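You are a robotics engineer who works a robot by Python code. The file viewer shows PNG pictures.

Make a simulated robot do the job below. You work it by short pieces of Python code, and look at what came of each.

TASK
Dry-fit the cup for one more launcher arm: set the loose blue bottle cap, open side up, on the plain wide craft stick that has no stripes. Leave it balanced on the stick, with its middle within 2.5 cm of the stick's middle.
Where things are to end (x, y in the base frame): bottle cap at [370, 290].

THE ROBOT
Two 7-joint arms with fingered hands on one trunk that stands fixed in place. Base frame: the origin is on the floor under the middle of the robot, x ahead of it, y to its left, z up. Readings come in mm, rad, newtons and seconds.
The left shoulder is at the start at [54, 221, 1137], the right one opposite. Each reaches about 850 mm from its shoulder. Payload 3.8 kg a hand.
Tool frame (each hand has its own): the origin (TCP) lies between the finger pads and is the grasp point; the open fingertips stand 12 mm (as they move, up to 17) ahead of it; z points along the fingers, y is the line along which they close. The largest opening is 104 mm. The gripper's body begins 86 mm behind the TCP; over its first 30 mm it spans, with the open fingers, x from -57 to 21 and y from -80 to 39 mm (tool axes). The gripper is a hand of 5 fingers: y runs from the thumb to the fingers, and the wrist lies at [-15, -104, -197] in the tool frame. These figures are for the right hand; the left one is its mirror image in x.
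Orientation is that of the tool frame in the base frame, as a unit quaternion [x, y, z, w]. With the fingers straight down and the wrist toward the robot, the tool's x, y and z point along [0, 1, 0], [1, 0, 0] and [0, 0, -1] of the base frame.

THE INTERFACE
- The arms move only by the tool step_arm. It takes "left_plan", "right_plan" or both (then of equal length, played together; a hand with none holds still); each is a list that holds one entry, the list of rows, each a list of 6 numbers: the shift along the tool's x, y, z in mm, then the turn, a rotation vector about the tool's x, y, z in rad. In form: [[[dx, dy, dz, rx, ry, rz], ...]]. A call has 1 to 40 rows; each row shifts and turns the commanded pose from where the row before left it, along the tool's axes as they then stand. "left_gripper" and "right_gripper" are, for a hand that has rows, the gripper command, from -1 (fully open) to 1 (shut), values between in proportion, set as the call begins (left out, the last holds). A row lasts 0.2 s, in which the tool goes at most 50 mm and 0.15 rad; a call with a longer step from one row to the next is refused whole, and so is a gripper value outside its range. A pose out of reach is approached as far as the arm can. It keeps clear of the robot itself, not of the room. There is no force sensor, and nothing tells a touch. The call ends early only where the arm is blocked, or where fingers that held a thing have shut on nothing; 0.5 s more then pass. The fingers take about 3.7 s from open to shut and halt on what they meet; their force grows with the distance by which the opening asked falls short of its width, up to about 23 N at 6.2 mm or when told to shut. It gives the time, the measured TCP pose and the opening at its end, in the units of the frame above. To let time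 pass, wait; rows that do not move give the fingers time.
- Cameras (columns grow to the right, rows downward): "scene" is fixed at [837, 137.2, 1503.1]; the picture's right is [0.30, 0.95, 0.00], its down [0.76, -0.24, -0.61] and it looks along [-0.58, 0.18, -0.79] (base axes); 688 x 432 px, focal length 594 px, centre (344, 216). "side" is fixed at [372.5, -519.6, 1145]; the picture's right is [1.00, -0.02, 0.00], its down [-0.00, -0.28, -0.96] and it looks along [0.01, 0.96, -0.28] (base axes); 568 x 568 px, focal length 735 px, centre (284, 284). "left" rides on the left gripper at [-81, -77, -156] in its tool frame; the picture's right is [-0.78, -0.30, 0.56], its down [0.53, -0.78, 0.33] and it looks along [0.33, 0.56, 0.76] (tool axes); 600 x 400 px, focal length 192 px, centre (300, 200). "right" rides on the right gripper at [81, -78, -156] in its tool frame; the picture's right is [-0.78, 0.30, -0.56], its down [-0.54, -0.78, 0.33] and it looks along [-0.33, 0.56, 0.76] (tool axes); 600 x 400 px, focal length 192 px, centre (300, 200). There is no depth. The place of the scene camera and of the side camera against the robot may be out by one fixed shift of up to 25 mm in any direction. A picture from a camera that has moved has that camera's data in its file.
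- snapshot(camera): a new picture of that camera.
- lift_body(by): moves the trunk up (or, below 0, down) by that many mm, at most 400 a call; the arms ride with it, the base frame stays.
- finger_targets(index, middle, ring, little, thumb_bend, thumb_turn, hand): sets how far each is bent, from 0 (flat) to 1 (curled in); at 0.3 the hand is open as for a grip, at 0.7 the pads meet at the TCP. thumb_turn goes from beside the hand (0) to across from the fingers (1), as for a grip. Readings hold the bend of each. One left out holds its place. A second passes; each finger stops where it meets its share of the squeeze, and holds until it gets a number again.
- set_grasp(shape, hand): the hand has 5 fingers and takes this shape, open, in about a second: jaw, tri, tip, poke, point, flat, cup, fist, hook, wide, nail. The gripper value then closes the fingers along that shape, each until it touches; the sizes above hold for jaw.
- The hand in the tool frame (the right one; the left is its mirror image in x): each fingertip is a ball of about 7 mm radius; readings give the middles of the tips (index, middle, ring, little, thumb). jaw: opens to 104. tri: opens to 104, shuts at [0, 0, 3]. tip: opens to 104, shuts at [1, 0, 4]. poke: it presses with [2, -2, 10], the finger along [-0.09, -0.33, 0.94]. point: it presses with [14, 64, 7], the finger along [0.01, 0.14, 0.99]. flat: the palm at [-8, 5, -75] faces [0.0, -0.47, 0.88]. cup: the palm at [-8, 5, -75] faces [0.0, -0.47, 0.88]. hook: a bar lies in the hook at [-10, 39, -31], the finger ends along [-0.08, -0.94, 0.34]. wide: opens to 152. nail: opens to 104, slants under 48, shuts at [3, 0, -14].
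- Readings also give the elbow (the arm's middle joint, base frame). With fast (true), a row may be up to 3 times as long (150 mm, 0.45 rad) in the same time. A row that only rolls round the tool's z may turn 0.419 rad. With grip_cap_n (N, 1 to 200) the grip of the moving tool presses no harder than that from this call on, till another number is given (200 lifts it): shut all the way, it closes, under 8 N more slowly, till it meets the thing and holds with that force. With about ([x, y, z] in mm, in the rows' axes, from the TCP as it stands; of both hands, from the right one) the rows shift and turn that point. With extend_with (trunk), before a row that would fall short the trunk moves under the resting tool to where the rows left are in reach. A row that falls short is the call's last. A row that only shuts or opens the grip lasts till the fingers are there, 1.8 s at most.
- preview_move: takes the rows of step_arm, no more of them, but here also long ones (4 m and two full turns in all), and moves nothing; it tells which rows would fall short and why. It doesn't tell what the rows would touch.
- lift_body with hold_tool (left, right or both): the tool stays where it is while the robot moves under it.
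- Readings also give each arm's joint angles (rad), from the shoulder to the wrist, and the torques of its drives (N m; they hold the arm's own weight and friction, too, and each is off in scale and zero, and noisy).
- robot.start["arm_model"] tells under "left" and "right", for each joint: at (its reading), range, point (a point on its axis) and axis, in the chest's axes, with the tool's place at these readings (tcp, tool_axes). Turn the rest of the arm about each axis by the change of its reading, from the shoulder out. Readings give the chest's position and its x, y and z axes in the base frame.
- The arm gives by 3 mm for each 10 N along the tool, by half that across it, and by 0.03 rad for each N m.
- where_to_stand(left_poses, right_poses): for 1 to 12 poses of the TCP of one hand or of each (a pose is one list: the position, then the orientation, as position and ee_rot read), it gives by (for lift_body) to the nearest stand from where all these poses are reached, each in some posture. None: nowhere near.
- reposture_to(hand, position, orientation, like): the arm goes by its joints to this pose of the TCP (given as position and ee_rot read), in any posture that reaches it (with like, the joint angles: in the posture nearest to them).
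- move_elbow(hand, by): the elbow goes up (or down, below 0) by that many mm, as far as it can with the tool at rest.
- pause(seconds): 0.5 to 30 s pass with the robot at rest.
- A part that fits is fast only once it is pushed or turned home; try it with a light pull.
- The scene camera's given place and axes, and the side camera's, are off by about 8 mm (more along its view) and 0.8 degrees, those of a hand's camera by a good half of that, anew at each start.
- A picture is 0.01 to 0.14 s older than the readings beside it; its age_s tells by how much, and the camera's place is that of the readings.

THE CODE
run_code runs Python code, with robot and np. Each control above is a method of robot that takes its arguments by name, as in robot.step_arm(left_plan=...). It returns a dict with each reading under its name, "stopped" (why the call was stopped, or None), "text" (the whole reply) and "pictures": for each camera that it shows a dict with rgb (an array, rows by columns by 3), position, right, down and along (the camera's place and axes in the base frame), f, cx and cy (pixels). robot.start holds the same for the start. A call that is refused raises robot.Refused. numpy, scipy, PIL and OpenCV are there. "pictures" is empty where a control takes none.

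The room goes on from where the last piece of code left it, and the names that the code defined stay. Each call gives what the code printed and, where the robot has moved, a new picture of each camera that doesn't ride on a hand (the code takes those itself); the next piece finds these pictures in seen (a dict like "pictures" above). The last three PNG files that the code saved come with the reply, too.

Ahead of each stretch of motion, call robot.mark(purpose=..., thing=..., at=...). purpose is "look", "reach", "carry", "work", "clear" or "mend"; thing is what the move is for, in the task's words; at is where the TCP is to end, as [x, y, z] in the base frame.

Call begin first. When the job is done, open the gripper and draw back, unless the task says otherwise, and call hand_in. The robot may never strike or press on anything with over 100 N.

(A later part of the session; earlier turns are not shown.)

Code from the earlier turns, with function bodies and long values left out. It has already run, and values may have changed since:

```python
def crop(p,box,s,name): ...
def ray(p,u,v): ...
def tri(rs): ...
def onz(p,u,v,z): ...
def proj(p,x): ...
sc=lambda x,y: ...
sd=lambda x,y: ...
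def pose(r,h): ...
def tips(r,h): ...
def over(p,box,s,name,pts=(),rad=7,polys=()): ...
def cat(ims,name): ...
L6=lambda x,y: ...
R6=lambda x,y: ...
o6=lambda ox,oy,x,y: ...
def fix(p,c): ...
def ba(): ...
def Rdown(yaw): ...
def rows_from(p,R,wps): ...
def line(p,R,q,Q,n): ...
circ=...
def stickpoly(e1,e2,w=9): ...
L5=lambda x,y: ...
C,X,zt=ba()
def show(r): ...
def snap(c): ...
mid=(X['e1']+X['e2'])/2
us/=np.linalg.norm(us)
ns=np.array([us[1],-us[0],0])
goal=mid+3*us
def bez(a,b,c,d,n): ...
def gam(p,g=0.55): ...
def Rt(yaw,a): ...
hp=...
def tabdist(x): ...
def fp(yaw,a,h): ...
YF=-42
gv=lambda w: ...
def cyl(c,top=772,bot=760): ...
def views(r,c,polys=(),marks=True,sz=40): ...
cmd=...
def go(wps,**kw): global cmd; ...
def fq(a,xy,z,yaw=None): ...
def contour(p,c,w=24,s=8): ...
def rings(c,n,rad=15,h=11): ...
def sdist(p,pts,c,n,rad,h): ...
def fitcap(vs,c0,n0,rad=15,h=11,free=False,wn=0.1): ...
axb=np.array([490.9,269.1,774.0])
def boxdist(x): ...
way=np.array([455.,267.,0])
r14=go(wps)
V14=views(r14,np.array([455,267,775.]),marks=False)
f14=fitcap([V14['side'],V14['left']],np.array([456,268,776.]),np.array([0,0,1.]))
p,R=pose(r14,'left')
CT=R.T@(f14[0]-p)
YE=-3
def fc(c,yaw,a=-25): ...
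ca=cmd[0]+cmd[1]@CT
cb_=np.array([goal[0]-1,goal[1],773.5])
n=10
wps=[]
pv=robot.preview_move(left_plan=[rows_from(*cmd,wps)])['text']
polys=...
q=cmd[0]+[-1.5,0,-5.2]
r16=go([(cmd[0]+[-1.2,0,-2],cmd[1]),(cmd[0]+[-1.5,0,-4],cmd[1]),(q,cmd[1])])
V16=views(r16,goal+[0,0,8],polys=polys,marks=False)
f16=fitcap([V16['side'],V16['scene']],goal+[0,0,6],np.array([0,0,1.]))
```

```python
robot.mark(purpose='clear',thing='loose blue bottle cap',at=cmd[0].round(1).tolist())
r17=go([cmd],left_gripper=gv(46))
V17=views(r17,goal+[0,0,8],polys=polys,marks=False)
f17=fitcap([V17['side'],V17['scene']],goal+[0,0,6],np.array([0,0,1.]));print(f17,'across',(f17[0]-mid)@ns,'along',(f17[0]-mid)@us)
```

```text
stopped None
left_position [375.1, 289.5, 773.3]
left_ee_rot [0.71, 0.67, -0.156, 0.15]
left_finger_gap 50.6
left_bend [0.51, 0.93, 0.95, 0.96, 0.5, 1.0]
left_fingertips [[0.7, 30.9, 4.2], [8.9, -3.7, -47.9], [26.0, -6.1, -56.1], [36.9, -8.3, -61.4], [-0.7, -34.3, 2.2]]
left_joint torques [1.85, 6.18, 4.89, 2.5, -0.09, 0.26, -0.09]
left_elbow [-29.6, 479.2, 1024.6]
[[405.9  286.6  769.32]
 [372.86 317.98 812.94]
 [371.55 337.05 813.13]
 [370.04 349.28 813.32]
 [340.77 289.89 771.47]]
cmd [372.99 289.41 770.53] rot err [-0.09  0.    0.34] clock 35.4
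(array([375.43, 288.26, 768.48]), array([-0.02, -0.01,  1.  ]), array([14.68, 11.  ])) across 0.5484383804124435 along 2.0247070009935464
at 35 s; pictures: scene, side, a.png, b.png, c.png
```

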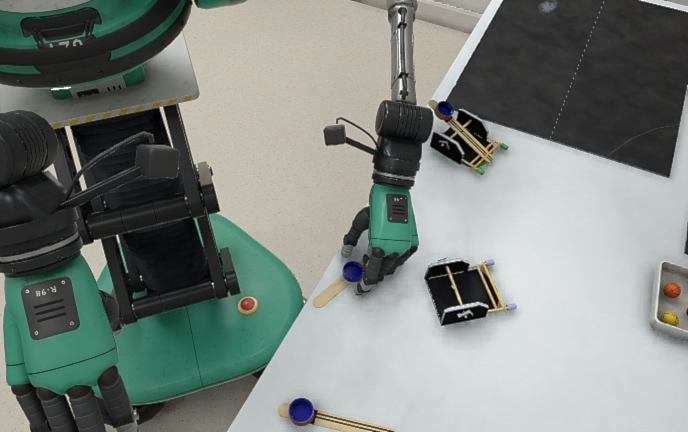

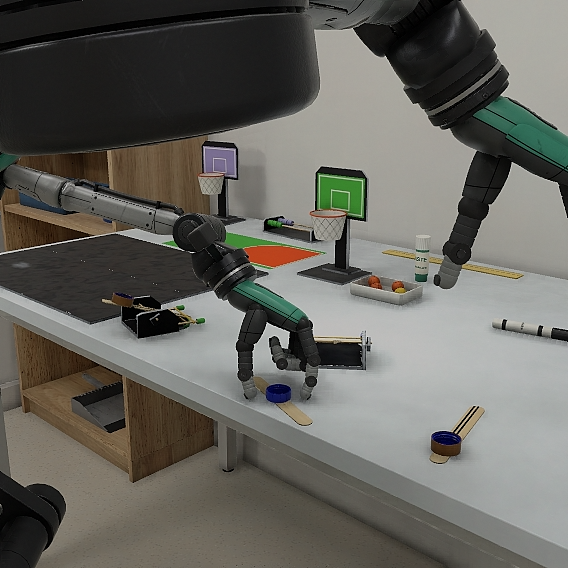

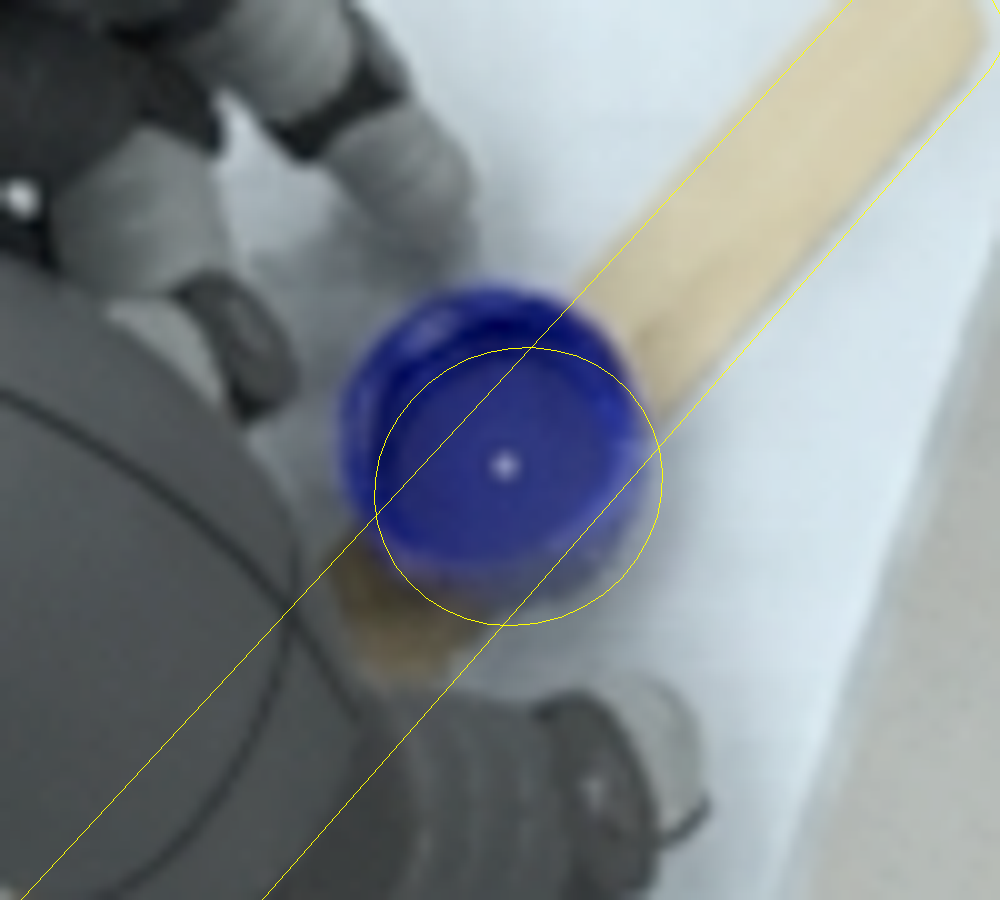

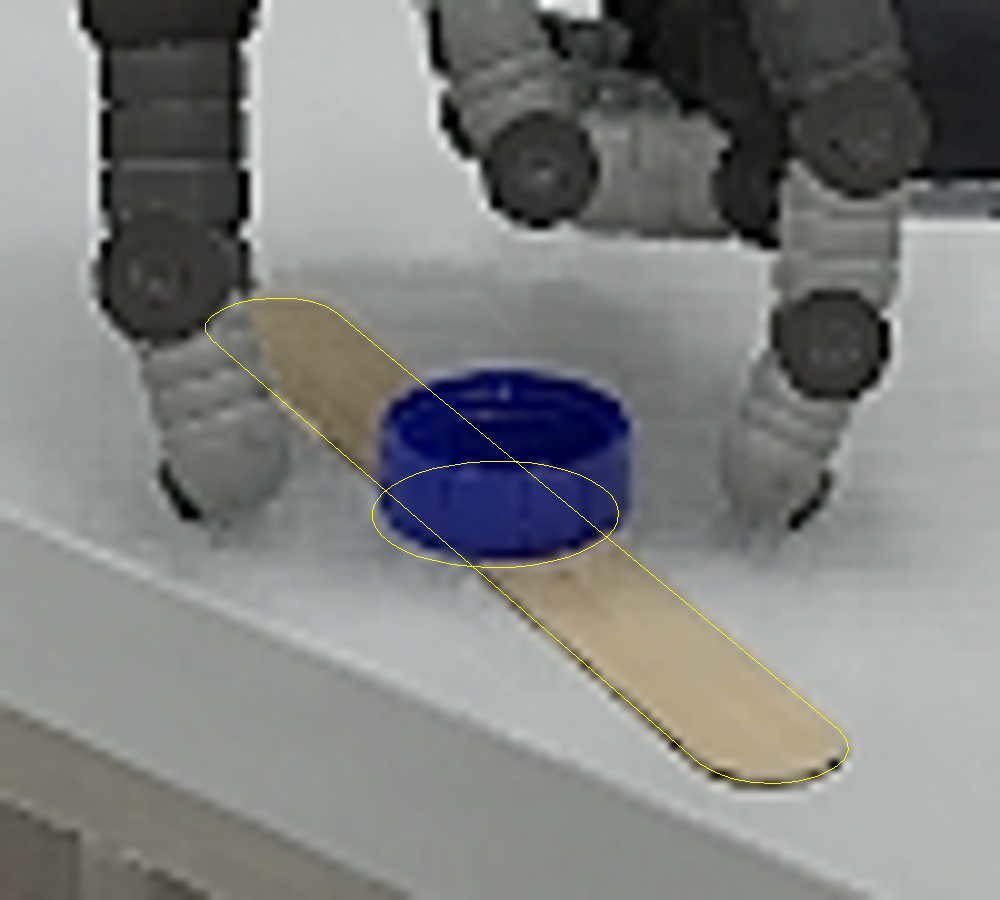

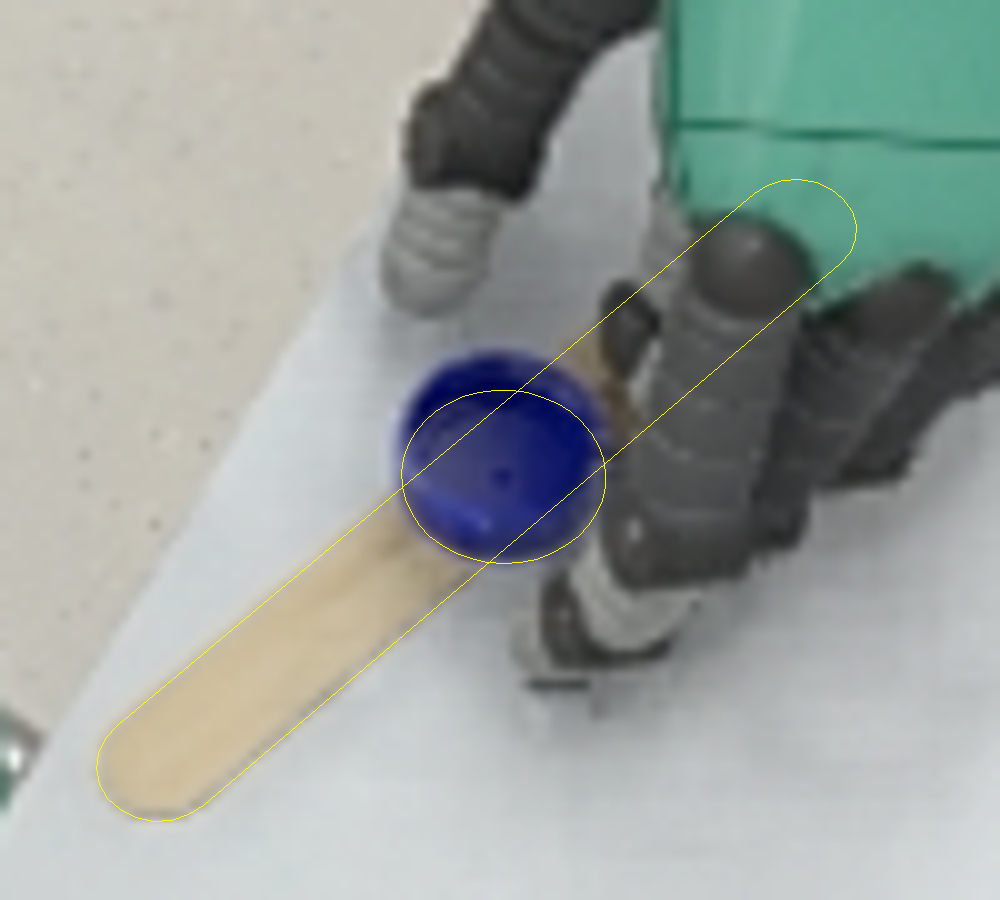

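```python
end=np.array([395.,410,950]);n=11
path=bez(cmd[0],cmd[0]+[0,0,85],end-[5,60,50],end,n)
wps=[]
for i,x in enumerate(path):
    s=np.clip((i+1-3)/(n-3),0,1);s=s*s*(3-2*s);wps.append((x,Rt(YE,-25*(1-s))))
print('frame clear',min((boxdist(a+B@v)-rr,k) for a,B in wps for k,(v,rr) in hp.items()))
pv=robot.preview_move(left_plan=[rows_from(*cmd,wps)])['text'];print(pv)
if 'every row is in reach' in pv:
    robot.mark(purpose='clear',thing='loose blue bottle cap',at=end.tolist())
    r18=go(wps,left_gripper=-1,grip_cap_n=200)
    V18=views(r18,goal+[0,0,5],marks=False)
    f18=fitcap([V18['side'],V18['scene']],goal+[0,0,6],np.array([0,0,1.]));print(f18,'across',(f18[0]-mid)@ns,'along',(f18[0]-mid)@us)
```

```text
frame clear (np.float64(13.924808986829529), 'litPIP')
every row is in reach
left fingertips at the last pose, as now bent (base frame): [[426.0, 409.0, 947.0], [391.0, 420.0, 999.0], [389.0, 436.0, 1007.0], [389.0, 448.0, 1013.0], [361.0, 411.0, 948.0]]
stopped None
left_position [395.5, 409.7, 951.2]
left_ee_rot [0.725, 0.689, 0.0, 0.004]
left_finger_gap 95.1
left_bend [0.33, 0.93, 0.95, 0.96, 0.33, 0.98]
left_fingertips [[0.3, 54.4, 4.4], [8.9, -3.7, -47.9], [26.0, -6.1, -56.1], [36.9, -8.3, -61.4], [-0.3, -59.4, 1.6]]
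left_joint torques [3.76, 7.52, 7.11, 0.79, -0.17, 0.7, 0.07]
left_elbow [-18.5, 494.1, 1053.4]
[[ 449.87  407.21  947.11]
 [ 391.99  419.05  999.03]
 [ 390.42  436.3  1007.12]
 [ 388.75  447.33 1012.35]
 [ 336.17  412.41  949.26]]
cmd [395. 410. 950.] rot err [-0.33 -0.32 -0.08] clock 38.0
(array([375.43, 287.86, 768.48]), array([-0.02, -0.01,  1.  ]), array([14.34, 11.  ])) across 0.3759837517457318 along 1.6675595960254144
at 38 s; pictures: scene, side, a.png, b.png, c.png
```

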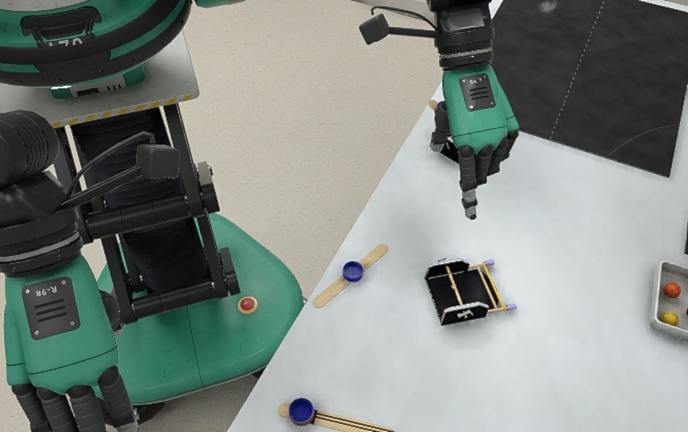

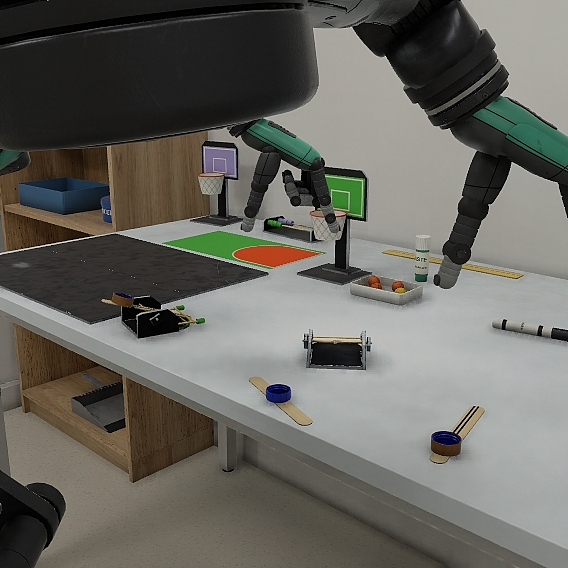

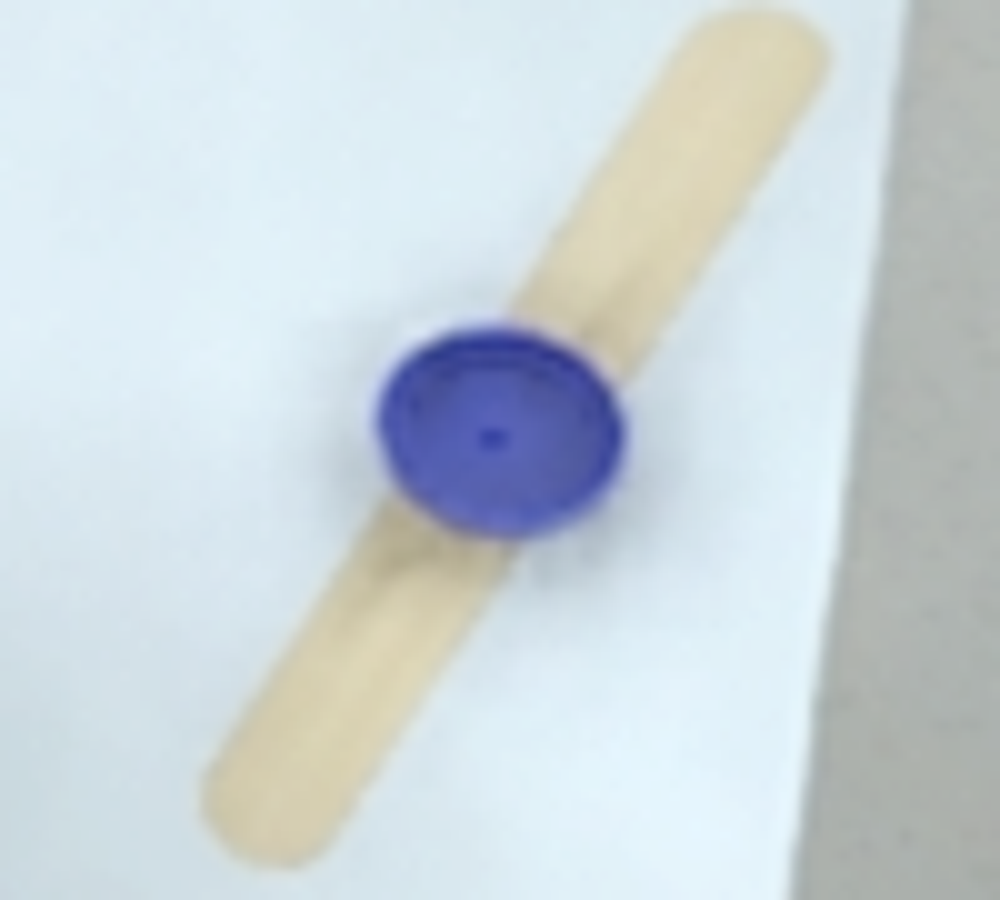

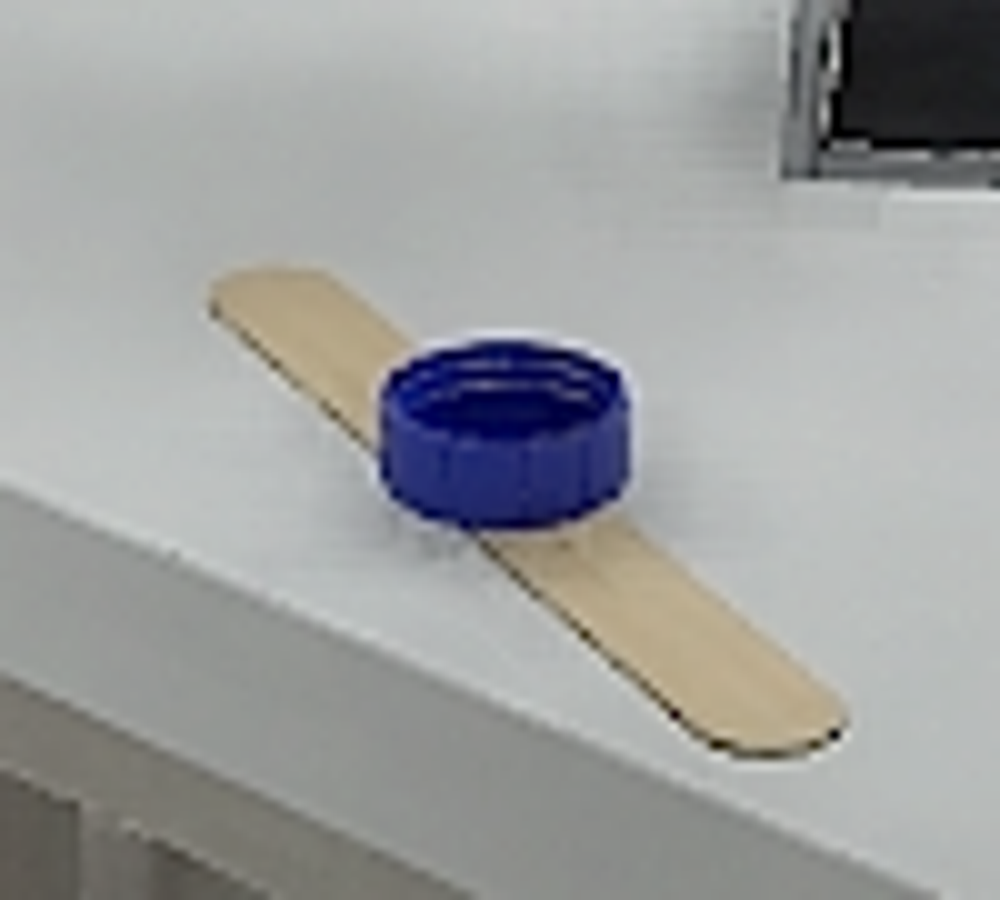

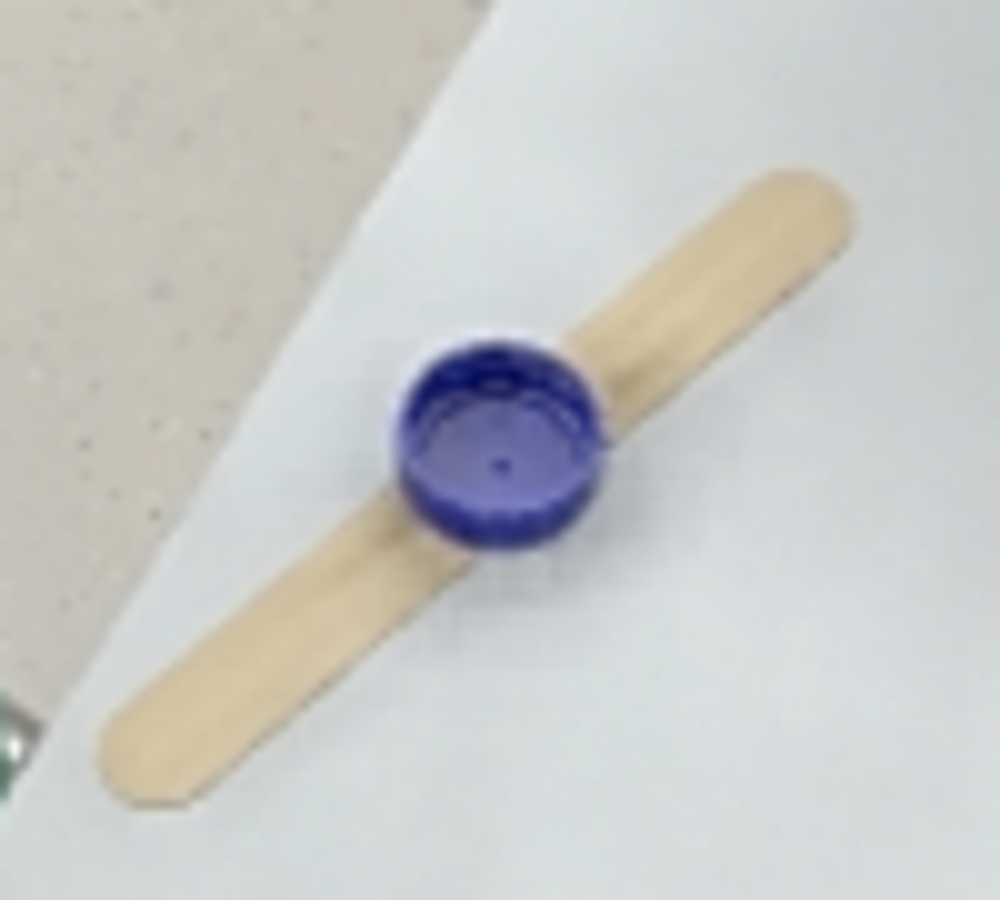

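Request:
hand_in()

```text
Handed in.
```

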